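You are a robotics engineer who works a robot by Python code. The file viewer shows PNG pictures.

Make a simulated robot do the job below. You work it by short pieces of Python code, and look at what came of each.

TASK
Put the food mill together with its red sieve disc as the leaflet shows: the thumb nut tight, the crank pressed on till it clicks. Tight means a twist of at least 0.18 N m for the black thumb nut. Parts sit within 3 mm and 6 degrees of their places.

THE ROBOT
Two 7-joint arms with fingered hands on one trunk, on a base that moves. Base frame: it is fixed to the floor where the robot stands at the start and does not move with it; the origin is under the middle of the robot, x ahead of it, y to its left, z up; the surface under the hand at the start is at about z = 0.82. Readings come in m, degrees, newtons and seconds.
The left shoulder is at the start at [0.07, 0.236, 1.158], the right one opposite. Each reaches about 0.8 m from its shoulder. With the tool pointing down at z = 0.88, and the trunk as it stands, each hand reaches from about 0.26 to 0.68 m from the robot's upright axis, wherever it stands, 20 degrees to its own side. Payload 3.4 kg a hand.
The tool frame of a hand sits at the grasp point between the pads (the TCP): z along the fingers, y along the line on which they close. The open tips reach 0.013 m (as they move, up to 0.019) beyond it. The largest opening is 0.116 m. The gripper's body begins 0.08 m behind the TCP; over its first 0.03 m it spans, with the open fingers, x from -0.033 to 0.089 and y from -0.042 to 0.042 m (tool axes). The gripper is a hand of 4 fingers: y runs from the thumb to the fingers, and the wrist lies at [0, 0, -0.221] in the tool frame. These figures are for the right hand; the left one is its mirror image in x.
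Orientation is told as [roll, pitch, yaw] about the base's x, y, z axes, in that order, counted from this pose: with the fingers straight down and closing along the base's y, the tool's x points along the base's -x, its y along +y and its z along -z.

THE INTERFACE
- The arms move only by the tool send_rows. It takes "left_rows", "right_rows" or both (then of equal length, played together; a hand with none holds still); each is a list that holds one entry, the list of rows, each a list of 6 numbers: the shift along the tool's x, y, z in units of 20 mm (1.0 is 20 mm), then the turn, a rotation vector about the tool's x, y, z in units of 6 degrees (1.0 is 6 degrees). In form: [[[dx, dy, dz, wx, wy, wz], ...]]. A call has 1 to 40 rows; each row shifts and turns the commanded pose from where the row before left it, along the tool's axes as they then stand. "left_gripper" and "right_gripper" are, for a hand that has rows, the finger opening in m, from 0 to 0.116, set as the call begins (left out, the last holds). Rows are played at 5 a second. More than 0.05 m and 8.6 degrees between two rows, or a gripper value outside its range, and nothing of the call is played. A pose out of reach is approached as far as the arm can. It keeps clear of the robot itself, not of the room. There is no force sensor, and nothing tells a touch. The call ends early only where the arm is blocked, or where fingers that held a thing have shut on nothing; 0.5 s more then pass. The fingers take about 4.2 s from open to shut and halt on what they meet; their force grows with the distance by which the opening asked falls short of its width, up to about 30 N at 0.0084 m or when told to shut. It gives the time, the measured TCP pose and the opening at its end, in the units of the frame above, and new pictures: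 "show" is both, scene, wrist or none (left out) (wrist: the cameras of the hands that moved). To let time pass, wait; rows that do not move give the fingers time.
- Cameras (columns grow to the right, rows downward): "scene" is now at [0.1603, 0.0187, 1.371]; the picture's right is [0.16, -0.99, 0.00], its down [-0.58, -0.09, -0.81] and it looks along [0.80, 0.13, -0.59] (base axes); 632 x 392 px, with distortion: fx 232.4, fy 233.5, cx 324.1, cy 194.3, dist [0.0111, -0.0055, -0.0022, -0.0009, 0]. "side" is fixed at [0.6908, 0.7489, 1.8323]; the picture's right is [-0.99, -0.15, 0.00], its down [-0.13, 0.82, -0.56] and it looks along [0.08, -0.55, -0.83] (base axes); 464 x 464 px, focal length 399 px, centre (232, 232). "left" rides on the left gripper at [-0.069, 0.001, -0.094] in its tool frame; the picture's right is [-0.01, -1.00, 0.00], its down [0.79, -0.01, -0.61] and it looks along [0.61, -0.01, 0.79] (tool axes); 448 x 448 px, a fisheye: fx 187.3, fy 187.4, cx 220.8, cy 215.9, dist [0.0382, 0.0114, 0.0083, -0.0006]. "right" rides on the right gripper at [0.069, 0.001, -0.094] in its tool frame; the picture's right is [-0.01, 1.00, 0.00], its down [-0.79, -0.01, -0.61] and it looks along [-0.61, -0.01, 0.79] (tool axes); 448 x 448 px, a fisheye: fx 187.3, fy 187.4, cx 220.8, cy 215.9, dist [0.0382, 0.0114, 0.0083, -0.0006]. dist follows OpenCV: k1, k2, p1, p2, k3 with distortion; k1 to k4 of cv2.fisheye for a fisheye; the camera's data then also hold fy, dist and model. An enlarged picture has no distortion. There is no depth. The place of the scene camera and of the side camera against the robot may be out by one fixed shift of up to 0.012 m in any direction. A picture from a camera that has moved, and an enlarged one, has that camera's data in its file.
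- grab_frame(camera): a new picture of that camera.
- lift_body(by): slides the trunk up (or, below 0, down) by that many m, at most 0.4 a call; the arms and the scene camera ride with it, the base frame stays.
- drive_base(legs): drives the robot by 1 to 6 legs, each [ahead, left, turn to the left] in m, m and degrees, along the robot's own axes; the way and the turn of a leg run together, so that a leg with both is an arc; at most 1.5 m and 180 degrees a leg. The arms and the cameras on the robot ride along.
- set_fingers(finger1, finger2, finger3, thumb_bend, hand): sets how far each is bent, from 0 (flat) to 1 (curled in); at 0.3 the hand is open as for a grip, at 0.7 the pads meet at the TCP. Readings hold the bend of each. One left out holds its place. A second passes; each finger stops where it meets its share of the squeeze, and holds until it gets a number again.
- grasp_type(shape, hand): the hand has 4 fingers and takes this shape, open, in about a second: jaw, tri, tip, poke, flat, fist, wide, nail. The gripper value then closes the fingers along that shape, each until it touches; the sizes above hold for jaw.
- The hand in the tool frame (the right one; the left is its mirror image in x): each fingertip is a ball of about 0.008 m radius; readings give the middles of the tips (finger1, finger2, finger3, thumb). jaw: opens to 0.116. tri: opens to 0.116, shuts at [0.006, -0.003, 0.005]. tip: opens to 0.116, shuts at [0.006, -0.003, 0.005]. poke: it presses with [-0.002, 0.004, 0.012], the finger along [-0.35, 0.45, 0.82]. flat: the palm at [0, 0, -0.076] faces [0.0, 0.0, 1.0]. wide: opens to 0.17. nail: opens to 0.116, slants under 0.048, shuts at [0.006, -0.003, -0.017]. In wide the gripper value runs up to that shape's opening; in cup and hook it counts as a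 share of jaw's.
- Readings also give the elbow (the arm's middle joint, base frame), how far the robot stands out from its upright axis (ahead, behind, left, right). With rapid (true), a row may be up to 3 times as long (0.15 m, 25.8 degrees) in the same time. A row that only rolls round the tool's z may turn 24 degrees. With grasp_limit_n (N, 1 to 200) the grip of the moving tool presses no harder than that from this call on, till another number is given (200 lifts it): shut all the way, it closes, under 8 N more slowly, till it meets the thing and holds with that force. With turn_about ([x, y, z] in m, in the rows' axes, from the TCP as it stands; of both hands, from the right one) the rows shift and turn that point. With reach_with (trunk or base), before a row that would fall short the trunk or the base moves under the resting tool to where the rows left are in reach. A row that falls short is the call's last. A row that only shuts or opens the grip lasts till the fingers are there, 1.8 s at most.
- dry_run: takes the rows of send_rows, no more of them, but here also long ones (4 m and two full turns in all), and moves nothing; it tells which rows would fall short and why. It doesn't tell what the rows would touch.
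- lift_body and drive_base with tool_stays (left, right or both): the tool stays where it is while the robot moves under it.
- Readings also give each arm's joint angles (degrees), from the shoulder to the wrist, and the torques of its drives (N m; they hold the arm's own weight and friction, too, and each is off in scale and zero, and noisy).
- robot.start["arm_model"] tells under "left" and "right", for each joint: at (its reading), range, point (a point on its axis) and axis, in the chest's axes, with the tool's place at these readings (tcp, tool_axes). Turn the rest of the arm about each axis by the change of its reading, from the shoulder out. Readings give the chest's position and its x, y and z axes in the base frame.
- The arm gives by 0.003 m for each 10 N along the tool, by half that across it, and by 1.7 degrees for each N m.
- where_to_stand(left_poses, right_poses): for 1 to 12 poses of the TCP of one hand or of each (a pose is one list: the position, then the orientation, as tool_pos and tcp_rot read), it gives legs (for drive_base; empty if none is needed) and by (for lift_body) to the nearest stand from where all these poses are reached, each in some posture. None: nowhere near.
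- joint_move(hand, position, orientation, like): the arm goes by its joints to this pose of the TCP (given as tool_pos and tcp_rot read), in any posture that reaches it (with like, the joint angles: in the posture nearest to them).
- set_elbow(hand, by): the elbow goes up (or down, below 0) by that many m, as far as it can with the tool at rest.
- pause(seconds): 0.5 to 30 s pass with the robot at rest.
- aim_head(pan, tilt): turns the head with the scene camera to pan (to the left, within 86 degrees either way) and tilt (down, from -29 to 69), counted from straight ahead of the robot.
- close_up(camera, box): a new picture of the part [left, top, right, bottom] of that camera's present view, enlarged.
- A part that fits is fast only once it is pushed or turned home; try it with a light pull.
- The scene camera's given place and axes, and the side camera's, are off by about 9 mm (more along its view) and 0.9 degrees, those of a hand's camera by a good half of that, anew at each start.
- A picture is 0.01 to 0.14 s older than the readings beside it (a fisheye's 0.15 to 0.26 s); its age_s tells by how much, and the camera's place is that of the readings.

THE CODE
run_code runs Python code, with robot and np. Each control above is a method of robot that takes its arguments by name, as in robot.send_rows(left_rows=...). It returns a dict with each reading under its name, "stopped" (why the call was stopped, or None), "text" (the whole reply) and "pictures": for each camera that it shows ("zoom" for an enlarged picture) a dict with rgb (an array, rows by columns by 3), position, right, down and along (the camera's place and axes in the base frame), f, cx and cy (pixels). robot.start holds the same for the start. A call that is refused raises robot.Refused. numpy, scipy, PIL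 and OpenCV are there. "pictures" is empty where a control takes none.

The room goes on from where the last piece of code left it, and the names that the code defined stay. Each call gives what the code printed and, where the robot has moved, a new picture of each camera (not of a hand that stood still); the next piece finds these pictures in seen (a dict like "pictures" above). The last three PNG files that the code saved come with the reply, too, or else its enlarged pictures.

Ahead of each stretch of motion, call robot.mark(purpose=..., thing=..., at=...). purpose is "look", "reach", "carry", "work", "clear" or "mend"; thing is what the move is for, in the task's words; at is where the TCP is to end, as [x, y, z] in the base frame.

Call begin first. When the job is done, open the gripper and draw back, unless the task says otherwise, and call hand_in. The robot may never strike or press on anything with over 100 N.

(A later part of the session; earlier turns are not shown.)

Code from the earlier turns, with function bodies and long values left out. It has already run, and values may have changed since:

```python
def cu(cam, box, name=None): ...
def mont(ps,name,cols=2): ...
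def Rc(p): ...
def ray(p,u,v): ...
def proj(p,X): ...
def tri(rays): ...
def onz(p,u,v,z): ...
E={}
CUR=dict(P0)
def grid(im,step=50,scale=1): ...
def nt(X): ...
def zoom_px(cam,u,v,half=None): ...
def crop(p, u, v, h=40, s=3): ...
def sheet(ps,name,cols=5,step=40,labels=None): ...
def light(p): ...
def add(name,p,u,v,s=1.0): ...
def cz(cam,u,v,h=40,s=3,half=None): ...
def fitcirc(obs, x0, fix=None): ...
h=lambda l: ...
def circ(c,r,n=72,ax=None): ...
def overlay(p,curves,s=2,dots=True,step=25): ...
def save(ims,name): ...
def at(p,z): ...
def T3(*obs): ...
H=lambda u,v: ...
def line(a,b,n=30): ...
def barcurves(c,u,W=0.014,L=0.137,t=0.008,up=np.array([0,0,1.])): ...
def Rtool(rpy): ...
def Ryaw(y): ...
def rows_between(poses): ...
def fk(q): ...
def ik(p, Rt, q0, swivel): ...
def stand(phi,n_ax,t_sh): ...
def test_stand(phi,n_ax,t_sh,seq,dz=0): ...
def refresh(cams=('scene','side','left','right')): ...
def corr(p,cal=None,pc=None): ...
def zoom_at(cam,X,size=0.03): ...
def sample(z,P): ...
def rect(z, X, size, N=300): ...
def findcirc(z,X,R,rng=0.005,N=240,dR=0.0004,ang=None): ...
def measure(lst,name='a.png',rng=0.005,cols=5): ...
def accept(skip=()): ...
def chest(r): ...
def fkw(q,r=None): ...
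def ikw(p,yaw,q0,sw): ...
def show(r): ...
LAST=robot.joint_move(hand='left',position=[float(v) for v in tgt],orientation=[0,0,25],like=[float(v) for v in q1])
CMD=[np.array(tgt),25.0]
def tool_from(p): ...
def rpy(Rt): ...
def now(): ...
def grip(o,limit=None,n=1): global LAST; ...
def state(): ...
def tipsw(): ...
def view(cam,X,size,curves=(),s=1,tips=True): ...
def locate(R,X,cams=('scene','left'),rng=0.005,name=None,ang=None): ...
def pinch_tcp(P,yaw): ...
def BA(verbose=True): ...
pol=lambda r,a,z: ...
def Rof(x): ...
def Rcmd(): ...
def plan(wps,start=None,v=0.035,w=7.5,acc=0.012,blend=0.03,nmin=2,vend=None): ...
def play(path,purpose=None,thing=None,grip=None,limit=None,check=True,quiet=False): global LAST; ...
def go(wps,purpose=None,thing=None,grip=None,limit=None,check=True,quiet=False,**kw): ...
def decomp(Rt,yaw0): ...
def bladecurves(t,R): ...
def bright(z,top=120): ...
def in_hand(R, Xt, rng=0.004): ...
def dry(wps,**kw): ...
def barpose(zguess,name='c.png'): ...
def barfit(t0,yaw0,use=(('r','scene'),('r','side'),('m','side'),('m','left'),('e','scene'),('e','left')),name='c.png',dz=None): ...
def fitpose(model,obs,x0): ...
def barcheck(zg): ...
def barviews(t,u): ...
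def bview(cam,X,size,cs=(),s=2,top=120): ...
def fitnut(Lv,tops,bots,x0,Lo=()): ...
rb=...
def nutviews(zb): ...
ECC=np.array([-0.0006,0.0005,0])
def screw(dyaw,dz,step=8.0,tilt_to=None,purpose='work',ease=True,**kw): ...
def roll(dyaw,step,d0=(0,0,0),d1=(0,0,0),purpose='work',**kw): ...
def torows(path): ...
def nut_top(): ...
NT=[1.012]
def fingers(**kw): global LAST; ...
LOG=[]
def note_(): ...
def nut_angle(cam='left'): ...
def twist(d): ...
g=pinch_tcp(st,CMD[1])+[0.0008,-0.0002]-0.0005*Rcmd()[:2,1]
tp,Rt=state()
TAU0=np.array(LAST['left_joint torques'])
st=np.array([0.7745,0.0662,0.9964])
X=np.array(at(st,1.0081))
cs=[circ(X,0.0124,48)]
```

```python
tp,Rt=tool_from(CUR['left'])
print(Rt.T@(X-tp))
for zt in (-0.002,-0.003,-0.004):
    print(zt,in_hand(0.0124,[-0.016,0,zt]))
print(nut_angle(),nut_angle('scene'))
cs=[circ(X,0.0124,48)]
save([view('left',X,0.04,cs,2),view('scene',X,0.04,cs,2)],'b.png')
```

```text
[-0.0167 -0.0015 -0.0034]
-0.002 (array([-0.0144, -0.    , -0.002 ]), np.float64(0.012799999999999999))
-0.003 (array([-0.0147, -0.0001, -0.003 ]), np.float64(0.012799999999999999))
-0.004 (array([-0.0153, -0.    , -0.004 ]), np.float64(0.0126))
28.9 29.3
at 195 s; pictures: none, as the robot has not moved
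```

View /workdir/runs/start0/b.png

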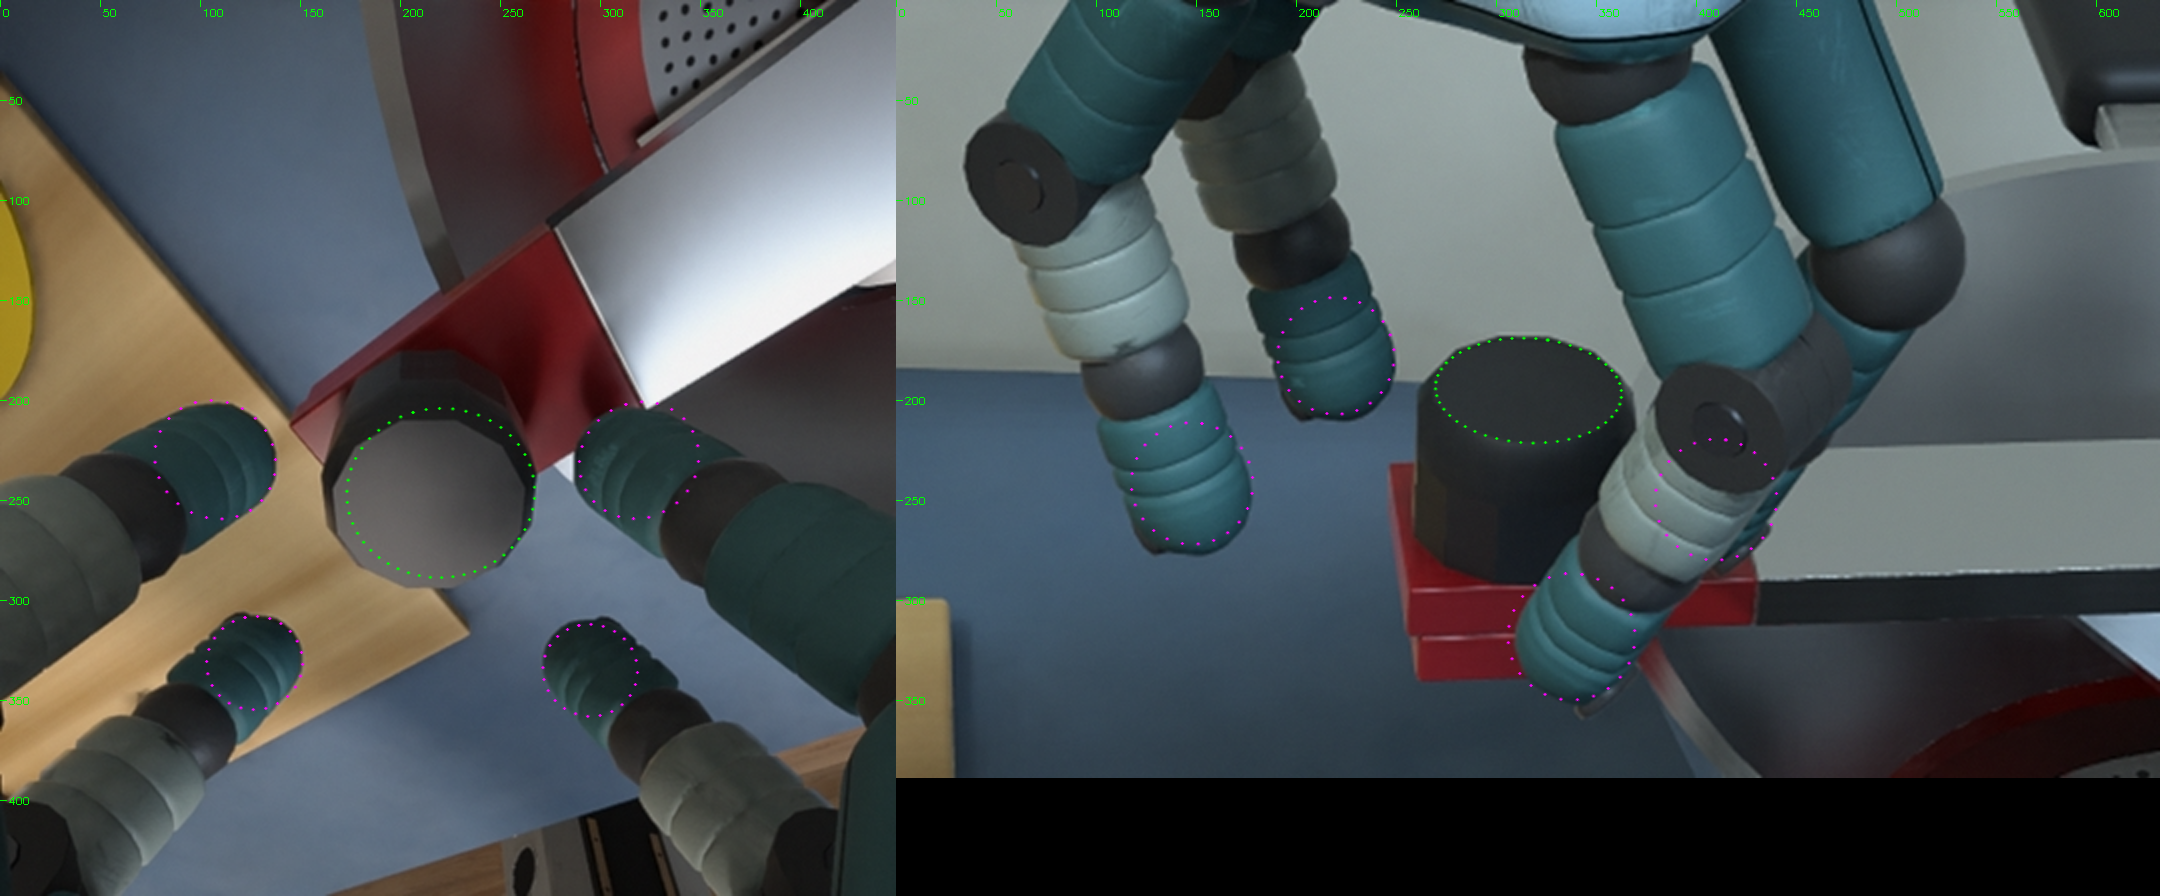

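```python
go([[0.7550,0.0724,1.0055]],'reach','thumb nut')
grip(0.0,200)
tp,Rt=state()
print(in_hand(0.0126,[-0.019,0,-0.003]))
print(nut_angle(),nut_angle('scene'))
save([view('left',X,0.04,cs,2),view('scene',X,0.04,cs,2)],'a.png')
```

```text
rows 2
t 195.4 stopped None 
 pos [0.7544, 0.0728, 1.0071] rot [0.1, 0.6, -17.0] open 0.0415 
 tips [[-0.0187, 0.0295, 0.0037], [0.0182, 0.0293, 0.0034], [0.0195, -0.0285, 0.0039], [-0.0188, -0.0293, 0.005]] 
 q [-37.2, 103.8, 42.8, 98.7, -78.3, 93.4, -52.0] 
 tau [6.64, 9.35, 5.21, -1.2, 0.01, -0.1, 0.04]
 cmd [0.755  0.0724 1.0055] -17.0 [0. 0.]
t 197.7 stopped None 
 pos [0.7526, 0.0729, 1.006] rot [0.2, 0.7, -17.0] open 0.0177 
 tips [[-0.0193, 0.0199, 0.0041], [0.0184, 0.0028, 0.0019], [0.0188, -0.0075, 0.0021], [-0.019, -0.0181, 0.0042]] 
 q [-37.1, 103.7, 42.8, 99.0, -78.3, 93.5, -51.8] 
 tau [6.43, 10.59, 5.57, -2.28, -0.61, -0.1, 0.01]
tool [0.7533 0.0726 1.0051] [  0.18   0.68 -17.13] cmd [0.755  0.0724 1.0055] -17.0 diff mm [-1.7  0.2 -0.4]
(array([-0.0214,  0.001 , -0.003 ]), np.float64(0.0129))
29.1 29.2
at 198 s; pictures: scene, left, side
```

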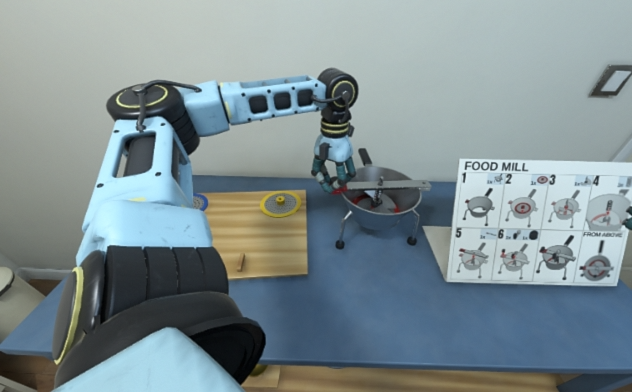

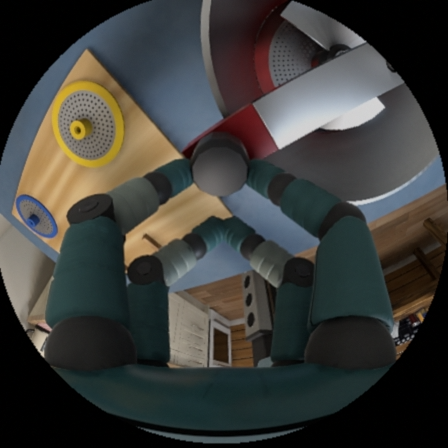

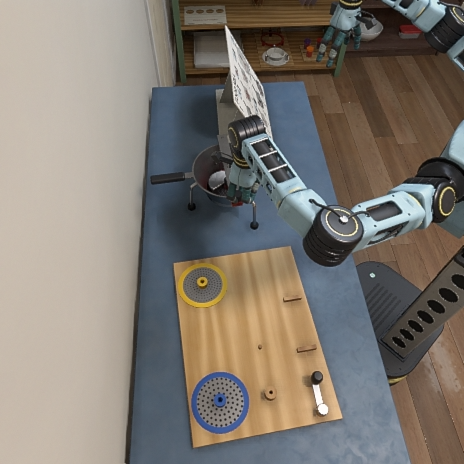

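View /workdir/runs/start0/a.png

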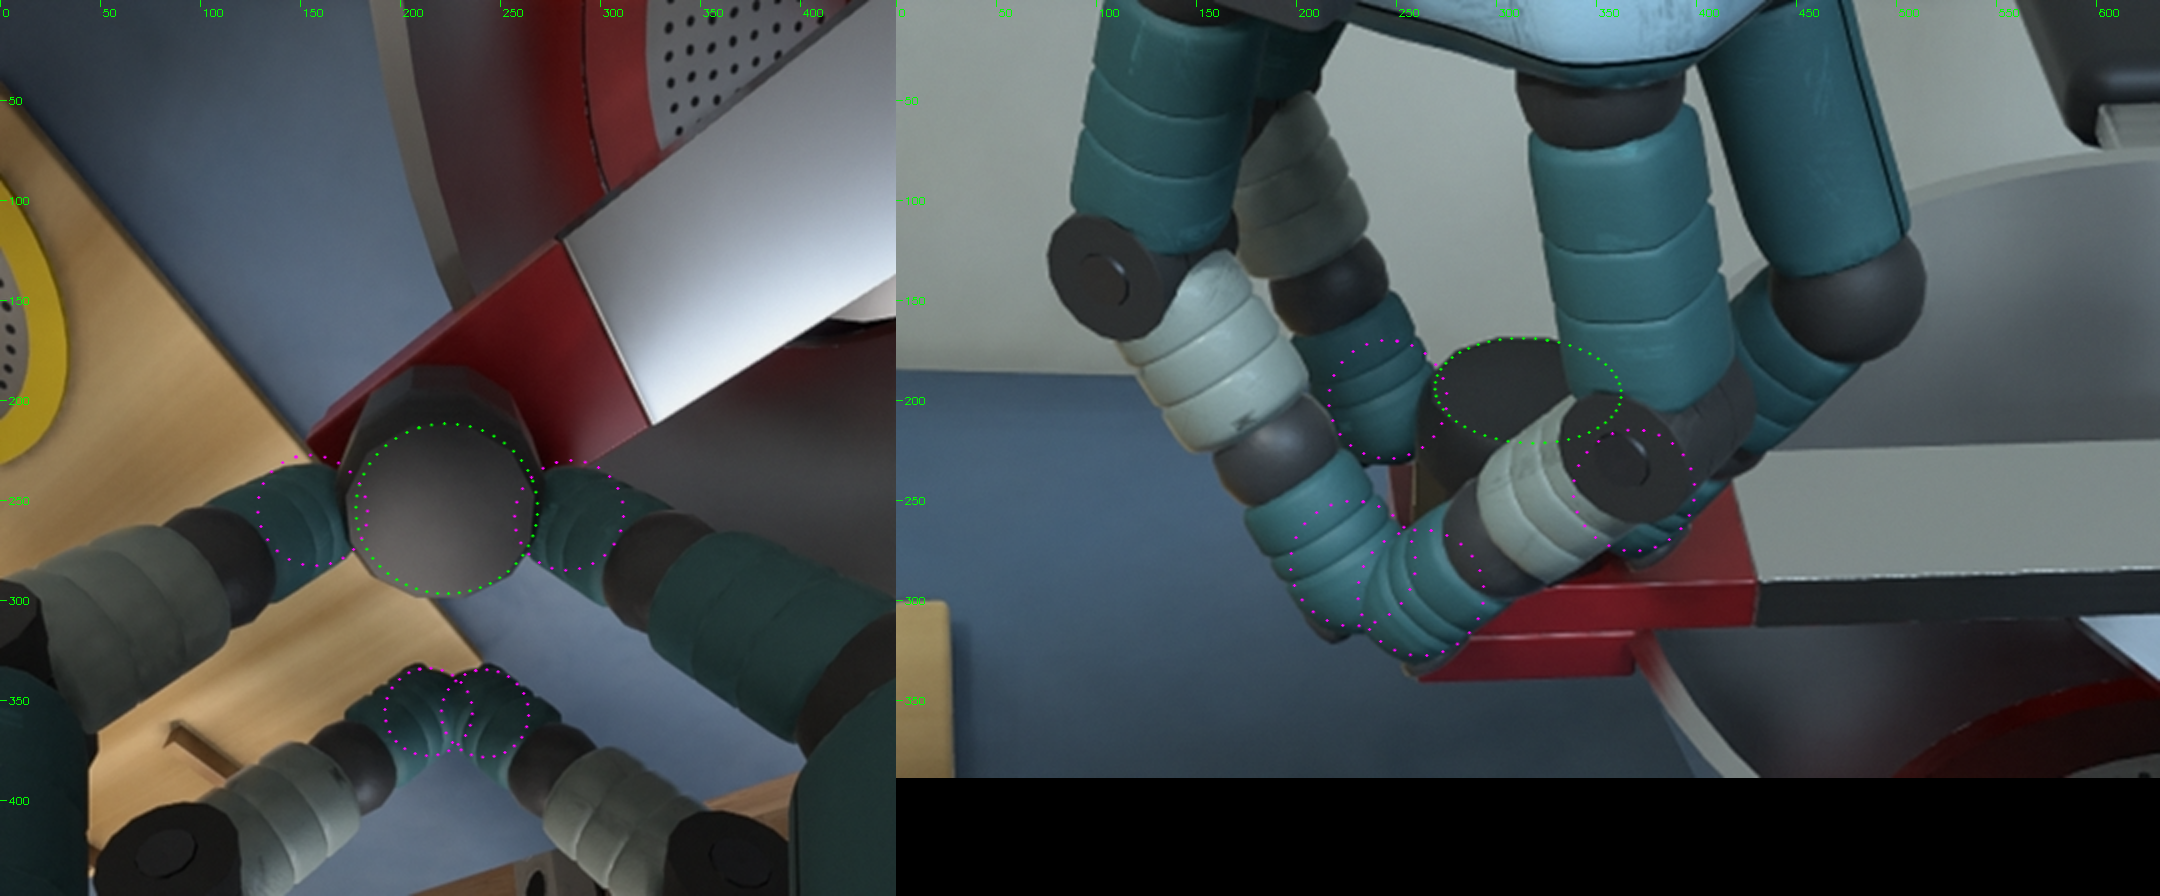

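```python
AM=robot.start['arm_model']['left']
from scipy.spatial.transform import Rotation as Rot
def jac(q):
    q=np.array(q,float); p0,R0,_=fkw(q); J=np.zeros((6,7))
    for i in range(7):
        d=q.copy(); d[i]+=0.01; p,R,_=fkw(d); J[:3,i]=(p-p0)/np.radians(0.01); J[3:,i]=Rot.from_matrix(R@R0.T).as_rotvec()/np.radians(0.01)
    return J,R0
def force(tau0,r=None,pt=(0,0,0.005)):
    r=r or LAST; J,R0=jac(r['left_joint angles']); dt=np.array(r['left_joint torques'])-tau0
    Jp=J[:3]+np.cross(J[3:].T,R0@np.array(pt)).T
    A=np.vstack([Jp,J[5:6]]).T; w=1/np.array([0.5,0.5,0.3,0.3,0.1,0.08,0.02])
    x=np.linalg.lstsq(A*w[:,None],dt*w,rcond=None)[0]
    print('  hand exerts F base',np.round(x[:3],1),'tool',np.round(R0.T@x[:3],1),'Mz',round(x[3],3),'res',np.round(dt-A@x,2)); return x
force(TAU0,pt=(-0.021,0.001,0.005))
print(np.round(jac(LAST['left_joint angles'])[0],3))
```

```text
hand exerts F base [2.4 1.8 1.4] tool [-1.7  2.4 -1.4] Mz -0.069 res [-0.85  1.2   0.11 -0.24  0.01  0.01  0.  ]
[[ 0.116  0.031  0.088 -0.241 -0.182 -0.126 -0.   ]
 [-0.088 -0.152 -0.178 -0.151 -0.126  0.182  0.   ]
 [ 0.362  0.154  0.324 -0.059  0.001  0.002  0.   ]
 [-0.604  0.636 -0.7    0.194 -0.569  0.822  0.007]
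 [-0.797 -0.481 -0.688  0.071  0.821  0.57  -0.005]
 [-0.    -0.603 -0.189 -0.978 -0.053 -0.003  1.   ]]
at 198 s; pictures: none, as the robot has not moved
```

```python
ECC=np.array([-0.0205,0.0005,0])
for k in range(2):
    screw(-5,0,step=2.5,ease=False,quiet=True); tq=note_(); force(TAU0,pt=(-0.021,0.001,0.005)); state(); print('   angle',nut_angle(),nut_angle('scene'),in_hand(0.0126,[-0.021,0,-0.003]))
    if tq<-0.3: break
save([view('left',X,0.04,cs,2),view('scene',X,0.04,cs,2)],'n1.png')
```

```text
-22 yaw -21.9 tau7 -0.06 tau56 [-0.79, -0.69] tips y [ 19.9   2.8  -7.5 -18.3] z [4.1 1.9 2.1 3.6]
  hand exerts F base [4.6 0.1 0.4] tool [-4.2  1.8 -0.4] Mz -0.124 res [-0.25  0.08  0.08 -0.07  0.01  0.   -0.  ]
tool [0.7533 0.0752 1.004 ] [  0.23   0.5  -21.99] cmd [0.7556 0.0741 1.0055] -22.0 diff mm [-2.2  1.1 -1.5]
   angle 27.9 28.3 (array([-0.0224,  0.0015, -0.003 ]), np.float64(0.0129))
-27 yaw -26.6 tau7 -0.13 tau56 [-0.69, -0.87] tips y [ 19.9   2.8  -7.5 -17.4] z [4.1 1.9 2.1 4. ]
  hand exerts F base [ 4.6 -0.8  1.1] tool [-4.4  1.4 -1.1] Mz -0.185 res [-0.41  1.18 -0.04 -0.03 -0.01  0.01  0.  ]
tool [0.7531 0.0767 1.0051] [  0.1    0.82 -26.84] cmd [0.7563 0.0757 1.0055] -27.0 diff mm [-3.2  1.  -0.4]
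   angle 27.6 29.4 (array([-0.0237,  0.0019, -0.003 ]), np.float64(0.013))
at 200 s; pictures: scene, left, side
```

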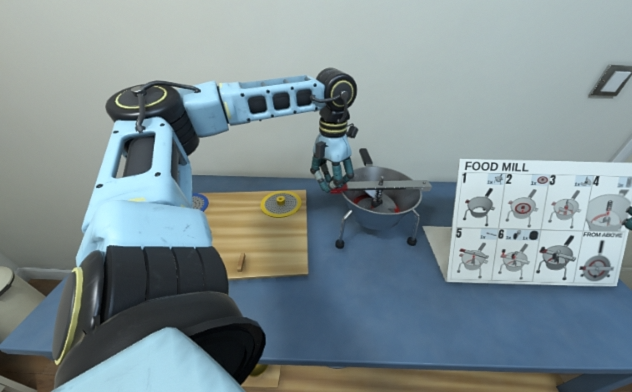

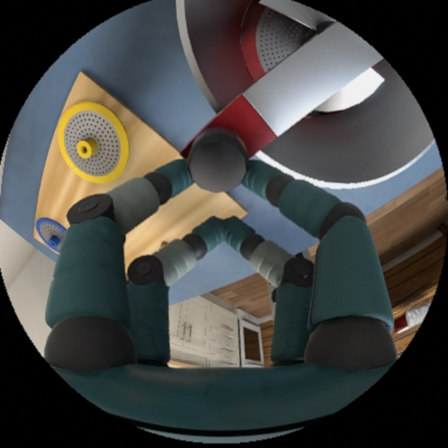

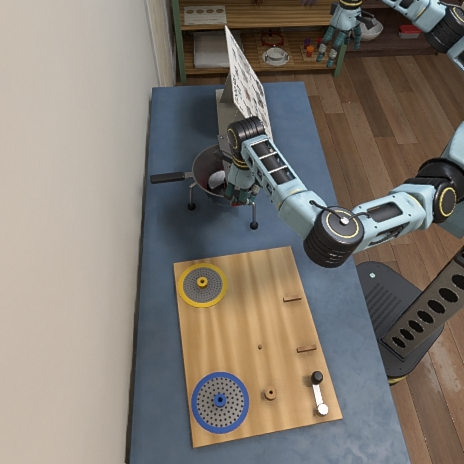

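View /workdir/runs/start0/n1.png

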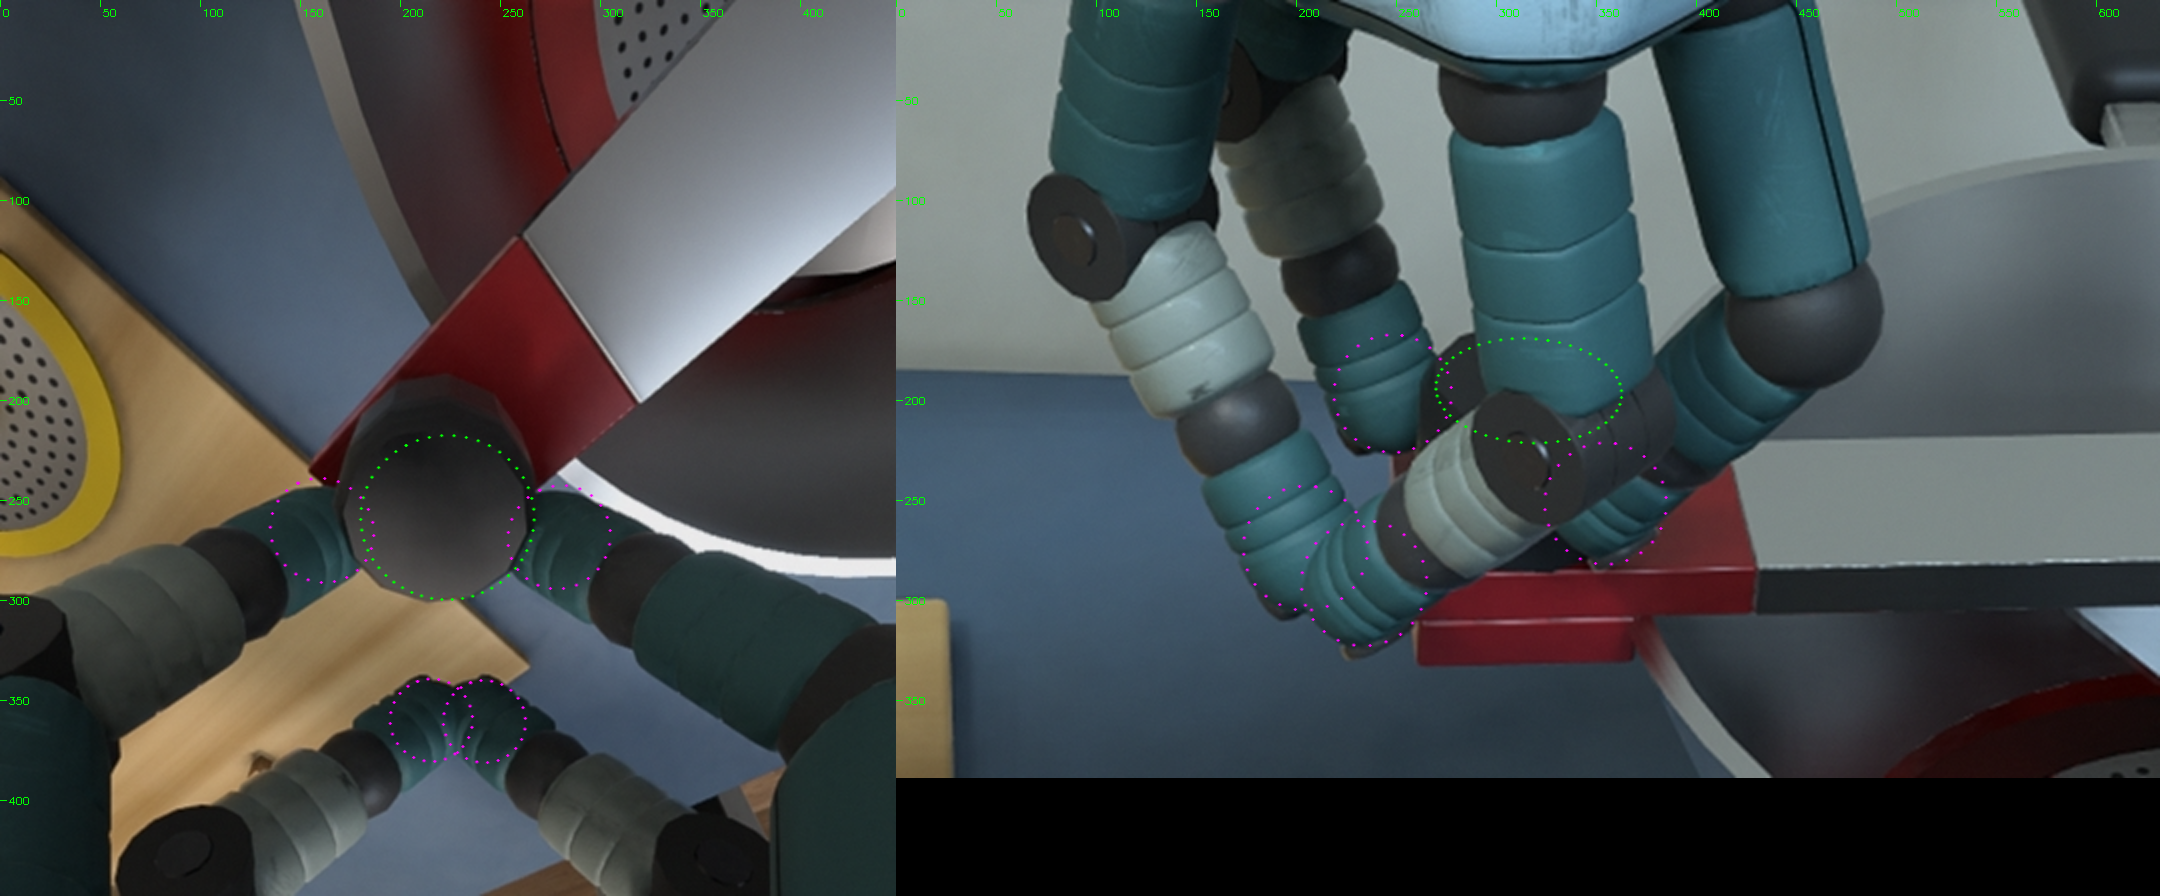

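```python
print([(round(float(a)),b) for a,b in LOG])
print(LAST['text'])
```

```text
[(55, 0.01), (31, -0.15), (23, -0.16), (15, -0.23), (7, -0.23), (-1, -0.13), (-9, -0.14), (-17, -0.04), (-22, -0.06), (-27, -0.13)]
t: 199.6
left_tool_pos: [0.753, 0.0772, 1.0056]
left_tcp_rot: [0.0, 0.8, -26.6]
left_opening: 0.0183
left_shape: jaw
left_bend: [0.62, 0.73, 0.71, 0.62]
left_fingertips: [[-0.0193, 0.0199, 0.0041], [0.0184, 0.0028, 0.0019], [0.0188, -0.0075, 0.0021], [-0.0187, -0.0174, 0.004]]
left_joint angles: [-36.8, 103.3, 42.5, 98.7, -78.5, 93.8, -61.9]
left_joint torques: [7.26, 11.08, 6.02, -2.05, -0.69, -0.87, -0.13]
left_elbow: [0.5542, 0.3054, 1.2063]
right_tool_pos: [0.5423, -0.3972, 1.1603]
right_tcp_rot: [-0.1, 0.2, -37.2]
right_opening: 0.1159
right_shape: jaw
right_bend: [0.3, 0.3, 0.3, 0.3]
right_fingertips: [[0.0193, 0.0662, 0.006], [-0.0194, 0.0658, 0.005], [-0.0187, -0.0661, 0.0051], [0.0198, -0.0662, 0.0042]]
right_joint angles: [109.3, 6.0, -75.2, 45.8, -87.2, 115.2, 132.9]
right_joint torques: [13.54, 2.23, 4.23, 0.34, -0.06, 0.09, -0.05]
right_elbow: [0.2613, -0.3942, 1.2509]
left joints allow a turn about the tool's z of: [110.0, -230.0]
trunk travel left (down, up): [-0.661, 0.279]
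robot x, y, heading: [0.1459, -0.0093, -37.4]
stands out: [0.6, 0.263, 0.563, 0.309]
chest position: [0.1486, -0.0086, 1.1542]
chest axes: [[0.7974, -0.6034, -0.0018], [0.6034, 0.7974, -0.0012], [0.0022, -0.0001, 1.0]]
head pan, tilt: [52.1, 38.0]
at 200 s; pictures: none, as the robot has not moved
```

```python
S0=locate(0.0035,[0.812,-0.048,1.0095],cams=('scene',),rng=0.008); print(S0)
screw(-16,0,step=8,ease=False,quiet=True); r1=LAST
robot.mark(purpose='clear',thing='thumb nut',at=[float(v) for v in CMD[0]])
grip(0.048)
show(r1); force(TAU0,r1,pt=(-0.023,0.001,0.005))
state(); print('   angle',nut_angle(),nut_angle('scene'),in_hand(0.0126,[-0.022,0,-0.003]))
S1=locate(0.0035,[0.812,-0.048,1.0095],cams=('scene',),rng=0.008); print(S1)
save([view('left',X,0.04,cs,2),view('scene',X,0.04,cs,2)],'n2.png')
```

```text
scene [ 0.8151 -0.0485  1.0095] 3.5
(array([ 0.8151, -0.0485,  1.0095]), 0)
t 201.8 stopped None 
 pos [0.759, 0.0812, 1.0062] rot [-0.2, 0.5, -42.7] open 0.0481 
 tips [[-0.0187, 0.0333, 0.005], [0.0186, 0.0318, 0.005], [0.0189, -0.0321, 0.0058], [-0.0179, -0.0323, 0.0032]] 
 q [-36.2, 102.9, 42.1, 98.0, -78.8, 93.9, -79.1] 
 tau [6.52, 9.52, 5.28, -1.05, -0.03, -0.11, 0.04]
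t 200.6 stopped None 
 pos [0.7557, 0.0827, 1.0067] rot [-0.2, 0.6, -42.5] open 0.0125 
 tips [[-0.0189, 0.0056, -0.0018], [0.0184, 0.0028, 0.0019], [0.0192, -0.0068, 0.0028], [-0.0177, -0.0052, -0.0024]] 
 q [-36.2, 102.9, 42.1, 97.9, -78.9, 94.1, -79.0] 
 tau [6.15, 10.6, 5.68, -1.0, -0.17, -1.48, -0.04]
  hand exerts F base [ 4.5 -4.5 -2.3] tool [-6.3 -0.3  2.2] Mz -0.058 res [-0.55  0.75  0.14  0.25 -0.05  0.01  0.  ]
tool [0.7595 0.0788 1.0045] [ -0.22   0.48 -42.87] cmd [0.7594 0.0805 1.0055] -43.0 diff mm [ 0.1 -1.7 -1. ]
   angle 28.3 25.5 (array([-0.0246,  0.0034, -0.003 ]), np.float64(0.0129))
   scene [ 0.8145 -0.0482  1.0095] 3.5
(array([ 0.8145, -0.0482,  1.0095]), 0)
at 202 s; pictures: scene, left, side
```

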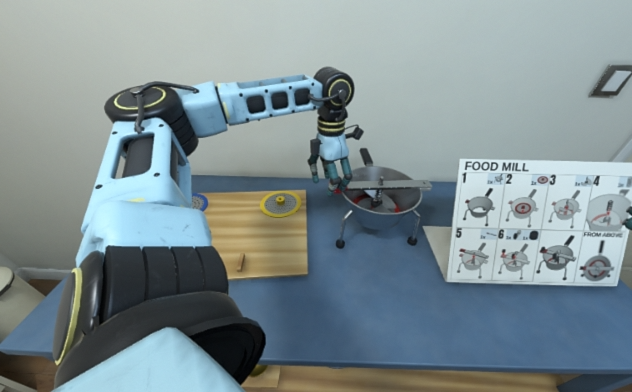

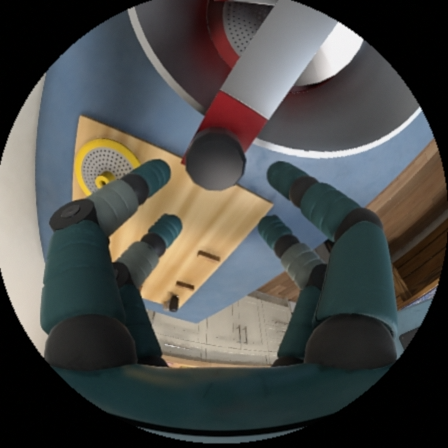

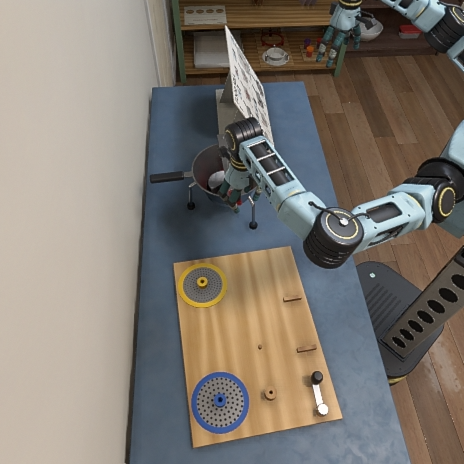

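```python
st=np.array([0.7788,0.0655,0.9964]); X=np.array(at(st,1.0081))
cs=[circ(X,0.0124,36),circ(at(st,0.9857),rb,36)]
save([bview('left',X,0.03,cs,2),bview('scene',X,0.03,cs,2)],'n2.png')
save([bview('side',X,0.03,cs,2),view('scene',[0.81,-0.04,0.92],0.14,(),2,tips=False)],'n3.png')
print(nut_top(), nut_angle(), nut_angle('scene'))
```

```text
nut top [0.7769 0.0649 1.0091] [0.0001, 0.0001]
[0.7769 0.0649 1.0091] 28.1 25.5
at 202 s; pictures: c.png
```

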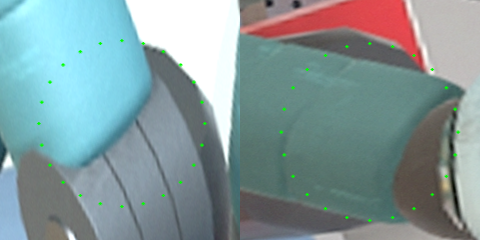

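View /workdir/runs/start0/n2.png

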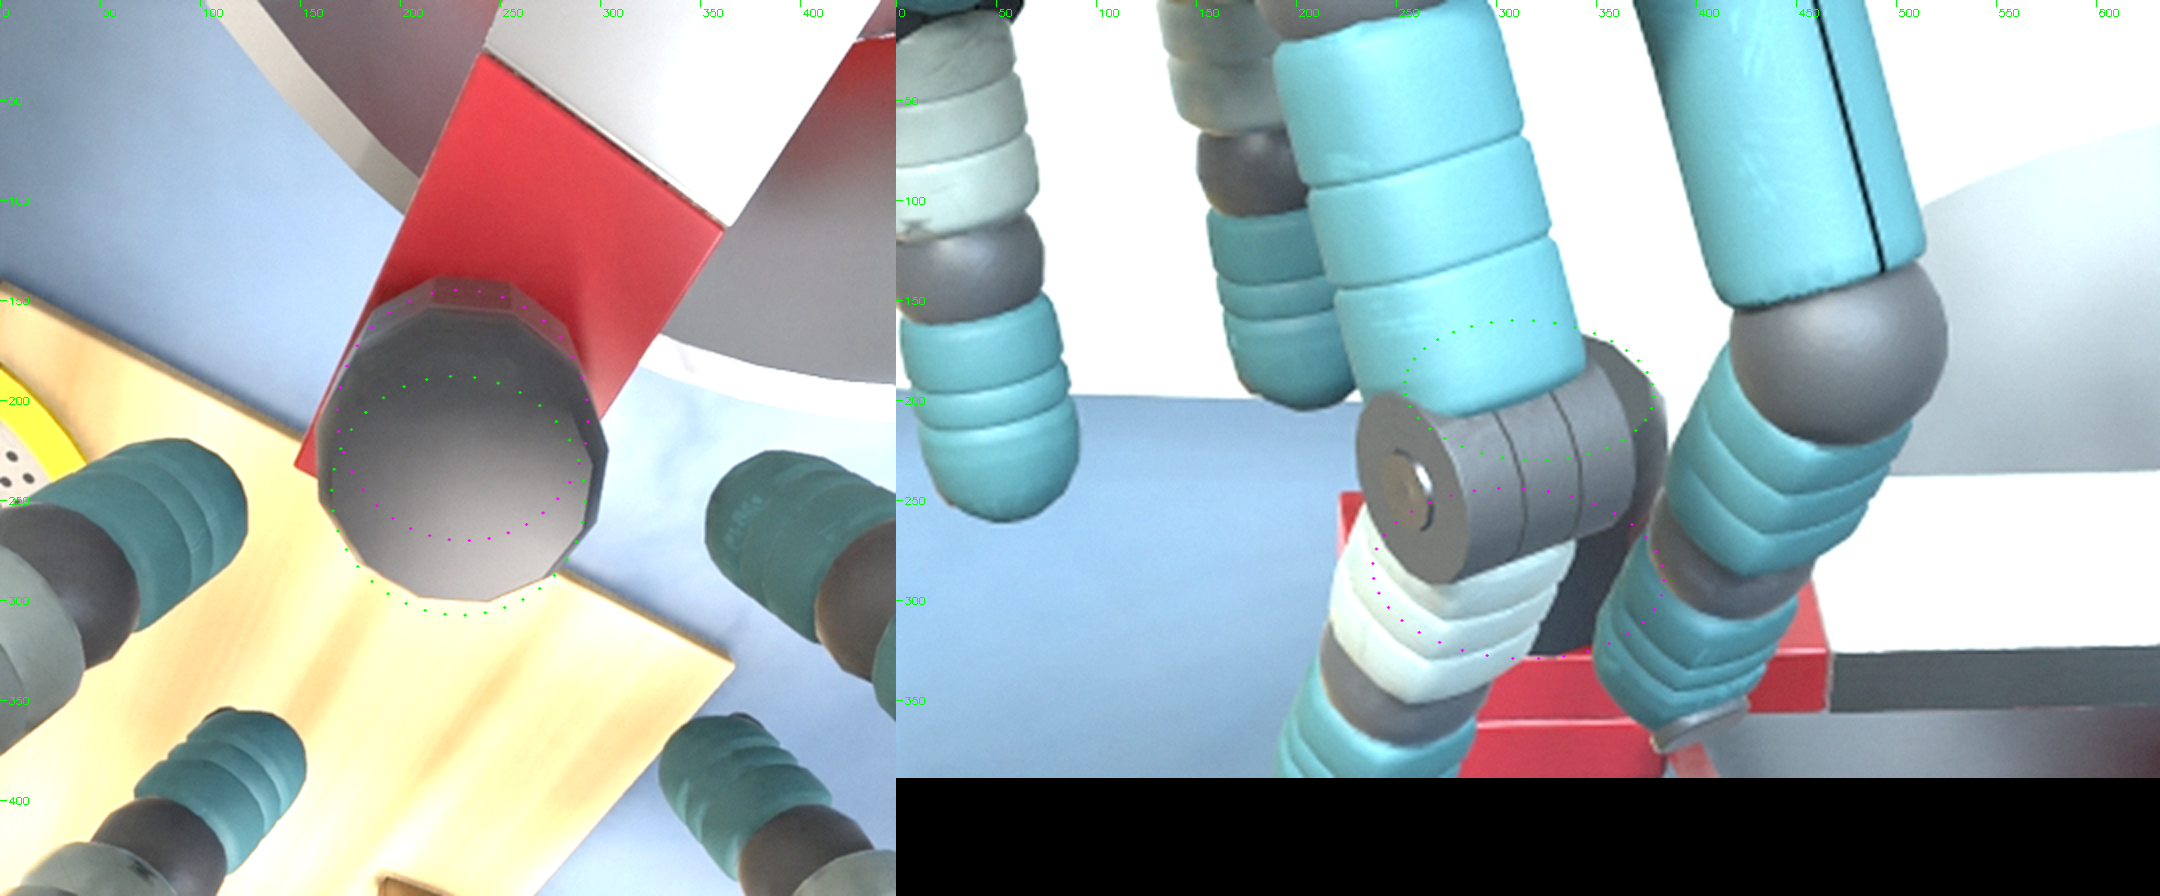

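View /workdir/runs/start0/n3.png

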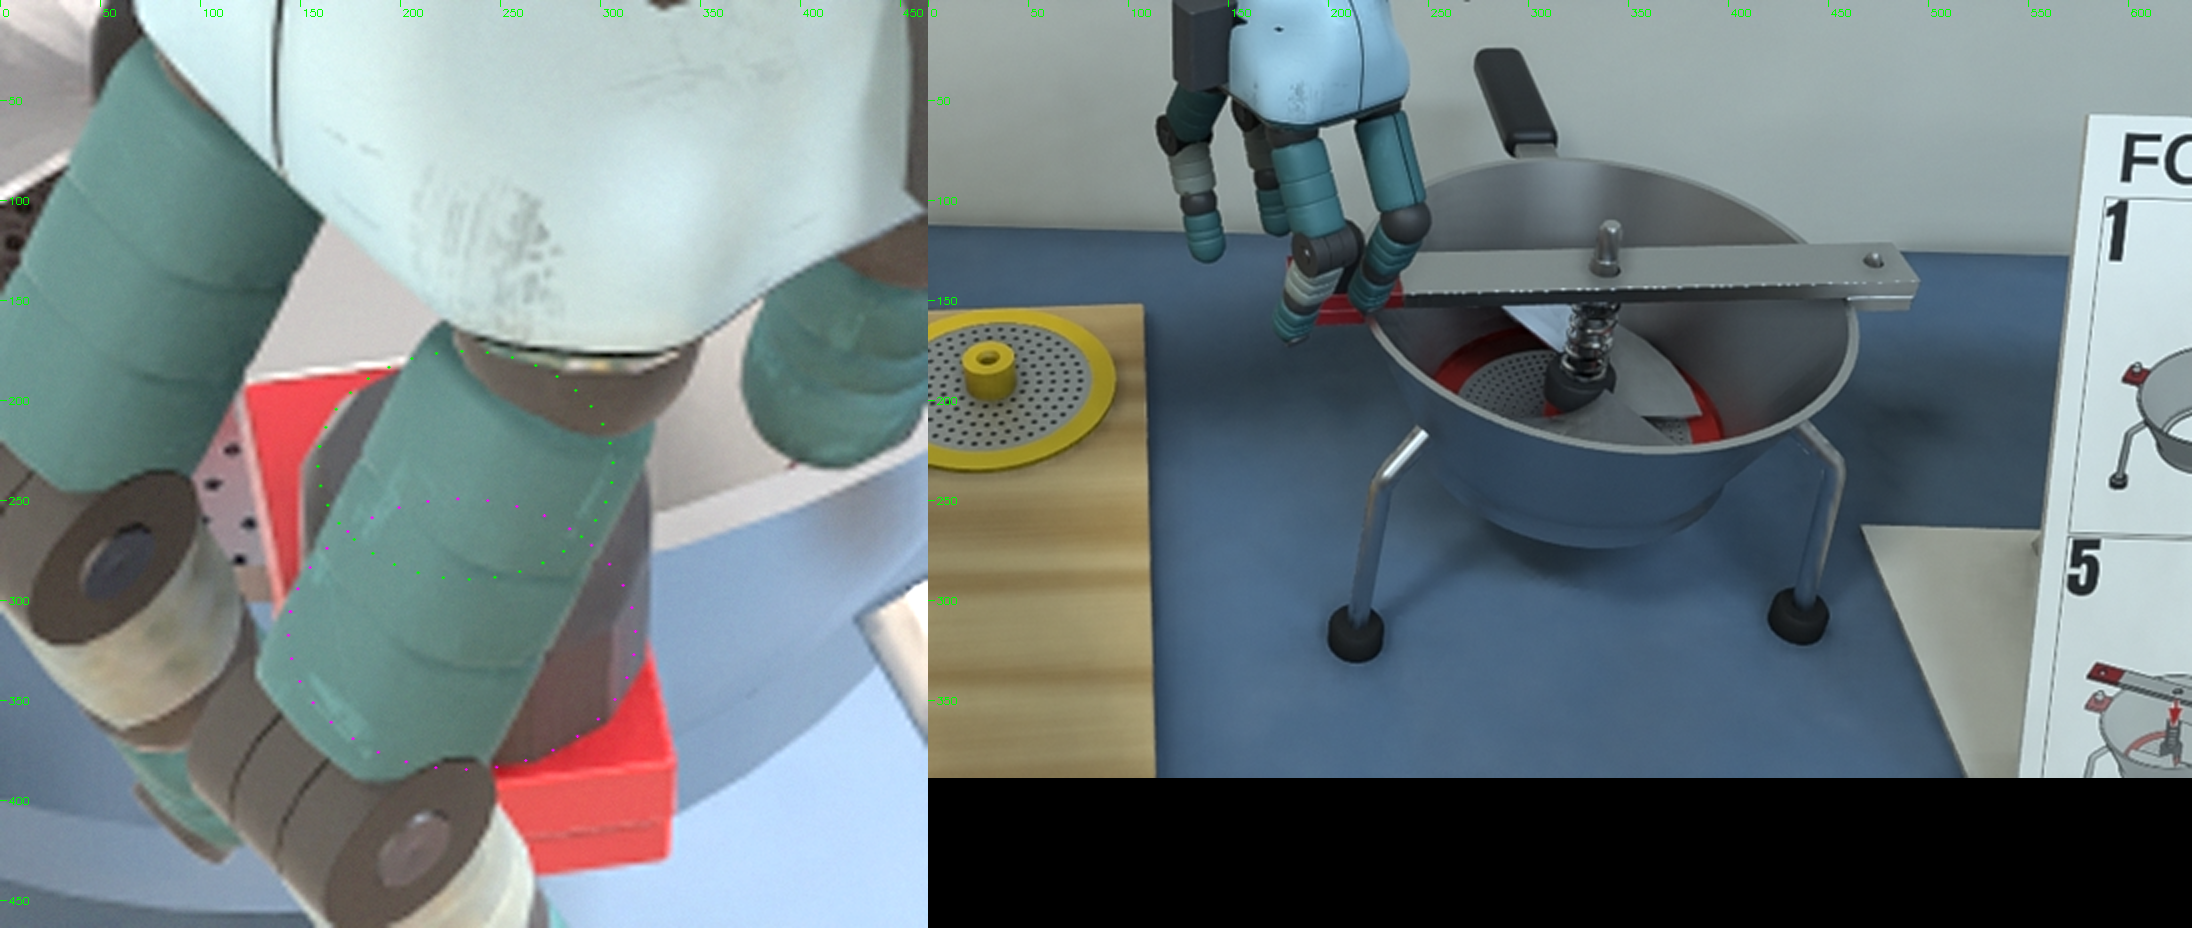

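```python
st=np.array([0.7785,0.0653,0.9964]); X=np.array(at(st,1.0081))
go([[st[0]+0.0008,st[1]-0.0002,1.0062,0]],'mend','thumb nut',grip=0.040,limit=200,w=8)
tp,Rt=state(); TAU0=np.array(LAST['left_joint torques'])
print(in_hand(0.0126,[0,0,tp[2]-NT[0]]), Rt.T@(X-tp))
cs=[circ(X,0.0124,36),circ(at(st,0.9857),rb,36)]
print(nut_top(), nut_angle(), nut_angle('scene'))
save([view('left',X,0.035,cs,2),view('scene',X,0.035,cs,2)],'a.png')
save([view('side',X,0.04,cs,2)],'b.png')
```

```text
rows 9
t 204.3 stopped None 
 pos [0.779, 0.0644, 1.0066] rot [0.2, 0.3, 0.0] open 0.0406 
 tips [[-0.0197, 0.0291, 0.0058], [0.0188, 0.0279, 0.0036], [0.0193, -0.0285, 0.0052], [-0.0177, -0.0287, 0.004]] 
 q [-40.2, 109.2, 42.5, 91.9, -75.6, 90.4, -38.1] 
 tau [7.17, 8.8, 4.89, -1.46, -0.05, -0.21, 0.02]
 cmd [0.7793 0.0651 1.0062] 0.0 [0. 0.]
tool [0.7782 0.0652 1.0056] [ 0.18  0.3  -0.03] cmd [0.7793 0.0651 1.0062] 0.0 diff mm [-1.1  0.1 -0.6]
(array([ 0.0004,  0.0007, -0.0025]), np.float64(0.0127)) [-0.0003  0.0001 -0.0025]
nut top [0.778  0.0657 1.0081] [0.0, 0.0]
[0.778  0.0657 1.0081] 28.7 27.7
at 204 s; pictures: scene, left, side, c.png, b.png
```

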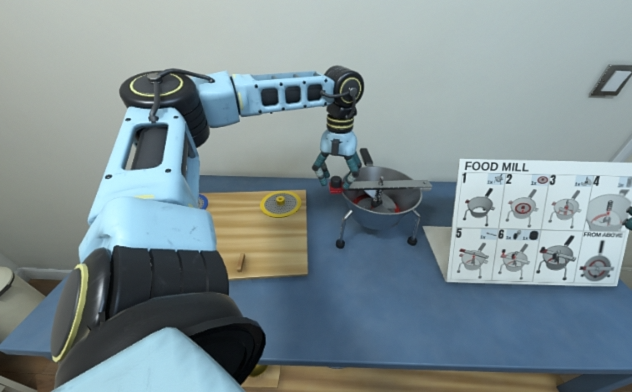

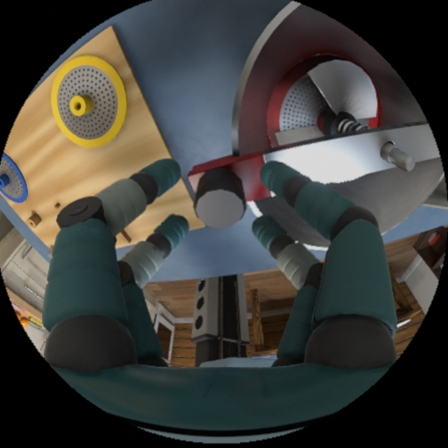

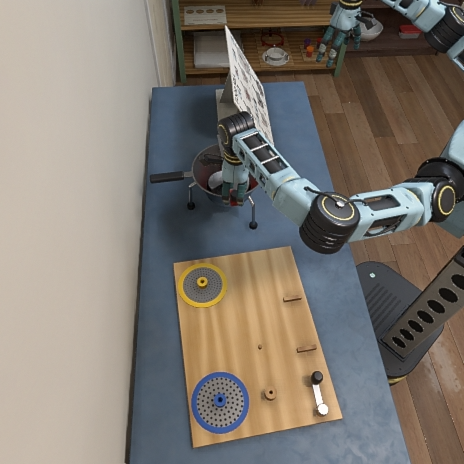

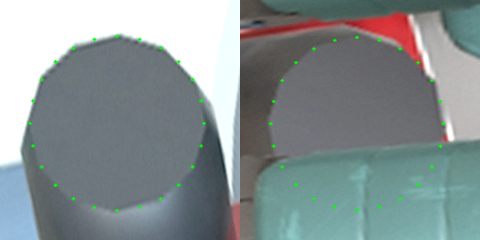

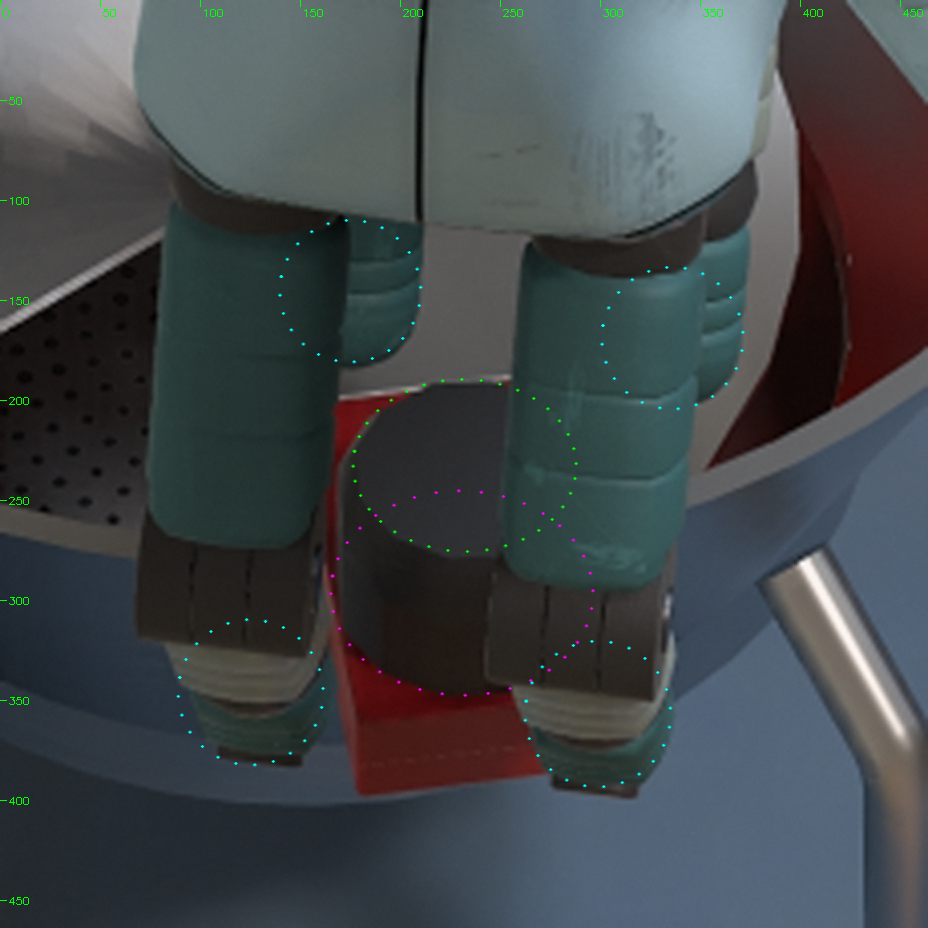

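```python
st=np.array([0.778,0.0657,0.9964]); X=np.array(at(st,1.0081))
robot.mark(purpose='work',thing='thumb nut',at=[float(v) for v in CMD[0]])
fingers(finger1=0.715,finger2=0.705,finger3=0.715,thumb_bend=0.705)
state(); print('angle',nut_angle(),nut_angle('scene'),in_hand(0.0126,[0,0,-0.0025]))
t_=np.array(LAST['left_fingertips']); assert np.all(np.abs(t_[:,1])<0.011)
x=np.r_[CMD[0],CMD[1],0,0]; play(np.array([x,x+[0,0,0,-15,0,0],x+[0,0,0,-30,0,0]]),'work','thumb nut'); note_()
force(TAU0)
state(); print('angle',nut_angle(),nut_angle('scene'),in_hand(0.0126,[0,0,-0.0025]))
S1=locate(0.0035,[0.812,-0.048,1.0095],cams=('scene',),rng=0.008)
save([bview('left',X,0.035,cs,1),view('scene',X,0.035,cs,1)],'a.png')
```

```text
t 205.7 stopped None 
 pos [0.7784, 0.0665, 1.0066] rot [0.2, 0.3, 0.1] open 0.0 
 tips [[-0.0195, 0.0072, 0.0049], [0.0195, 0.0073, 0.0051], [0.019, -0.0092, 0.0034], [-0.0184, -0.0072, 0.0038]] 
 q [-40.2, 109.2, 42.4, 91.8, -75.6, 90.4, -38.1] 
 tau [6.93, 10.57, 5.62, -0.87, 0.4, -0.52, -0.02]
 bend [0.7, 0.7, 0.7, 0.73]
tool [0.7784 0.067  1.0055] [0.32 0.25 0.01] cmd [0.7793 0.0651 1.0062] 0.0 diff mm [-0.9  1.9 -0.7]
angle 28.2 1.0 (array([ 0.0006,  0.0004, -0.0025]), np.float64(0.0127))
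rows 2
t 206.8 stopped None 
 pos [0.7771, 0.0678, 1.0061] rot [0.0, 0.3, -29.6] open 0.0103 
 tips [[-0.0194, 0.011, 0.0049], [0.0185, 0.0096, 0.0042], [0.0187, -0.0049, 0.0028], [-0.0177, -0.0149, 0.0076]] 
 q [-40.1, 109.0, 42.3, 91.9, -75.4, 90.3, -68.0] 
 tau [6.99, 11.06, 5.84, -1.91, -0.03, -0.76, -0.1]
 cmd [0.7793 0.0651 1.0062] -30.0 [0. 0.]
-30 yaw -29.6 tau7 -0.1 tau56 [-0.03, -0.76] tips y [ 11.    9.6  -4.9 -14.9] z [4.9 4.2 2.8 7.6]
  hand exerts F base [ 1.6 -2.   1.1] tool [-2.3 -0.9 -1.1] Mz -0.12 res [-0.95  1.62  0.03 -0.41  0.02  0.02 -0.  ]
tool [0.7771 0.0671 1.0055] [ -0.16   0.34 -29.73] cmd [0.7793 0.0651 1.0062] -30.0 diff mm [-2.2  2.  -0.7]
angle 27.0 29.6 (array([-0.0005,  0.0013, -0.0025]), np.float64(0.012799999999999999))
   scene [ 0.8143 -0.0479  1.0095] 3.5
at 207 s; pictures: scene, left, side, a.png
```

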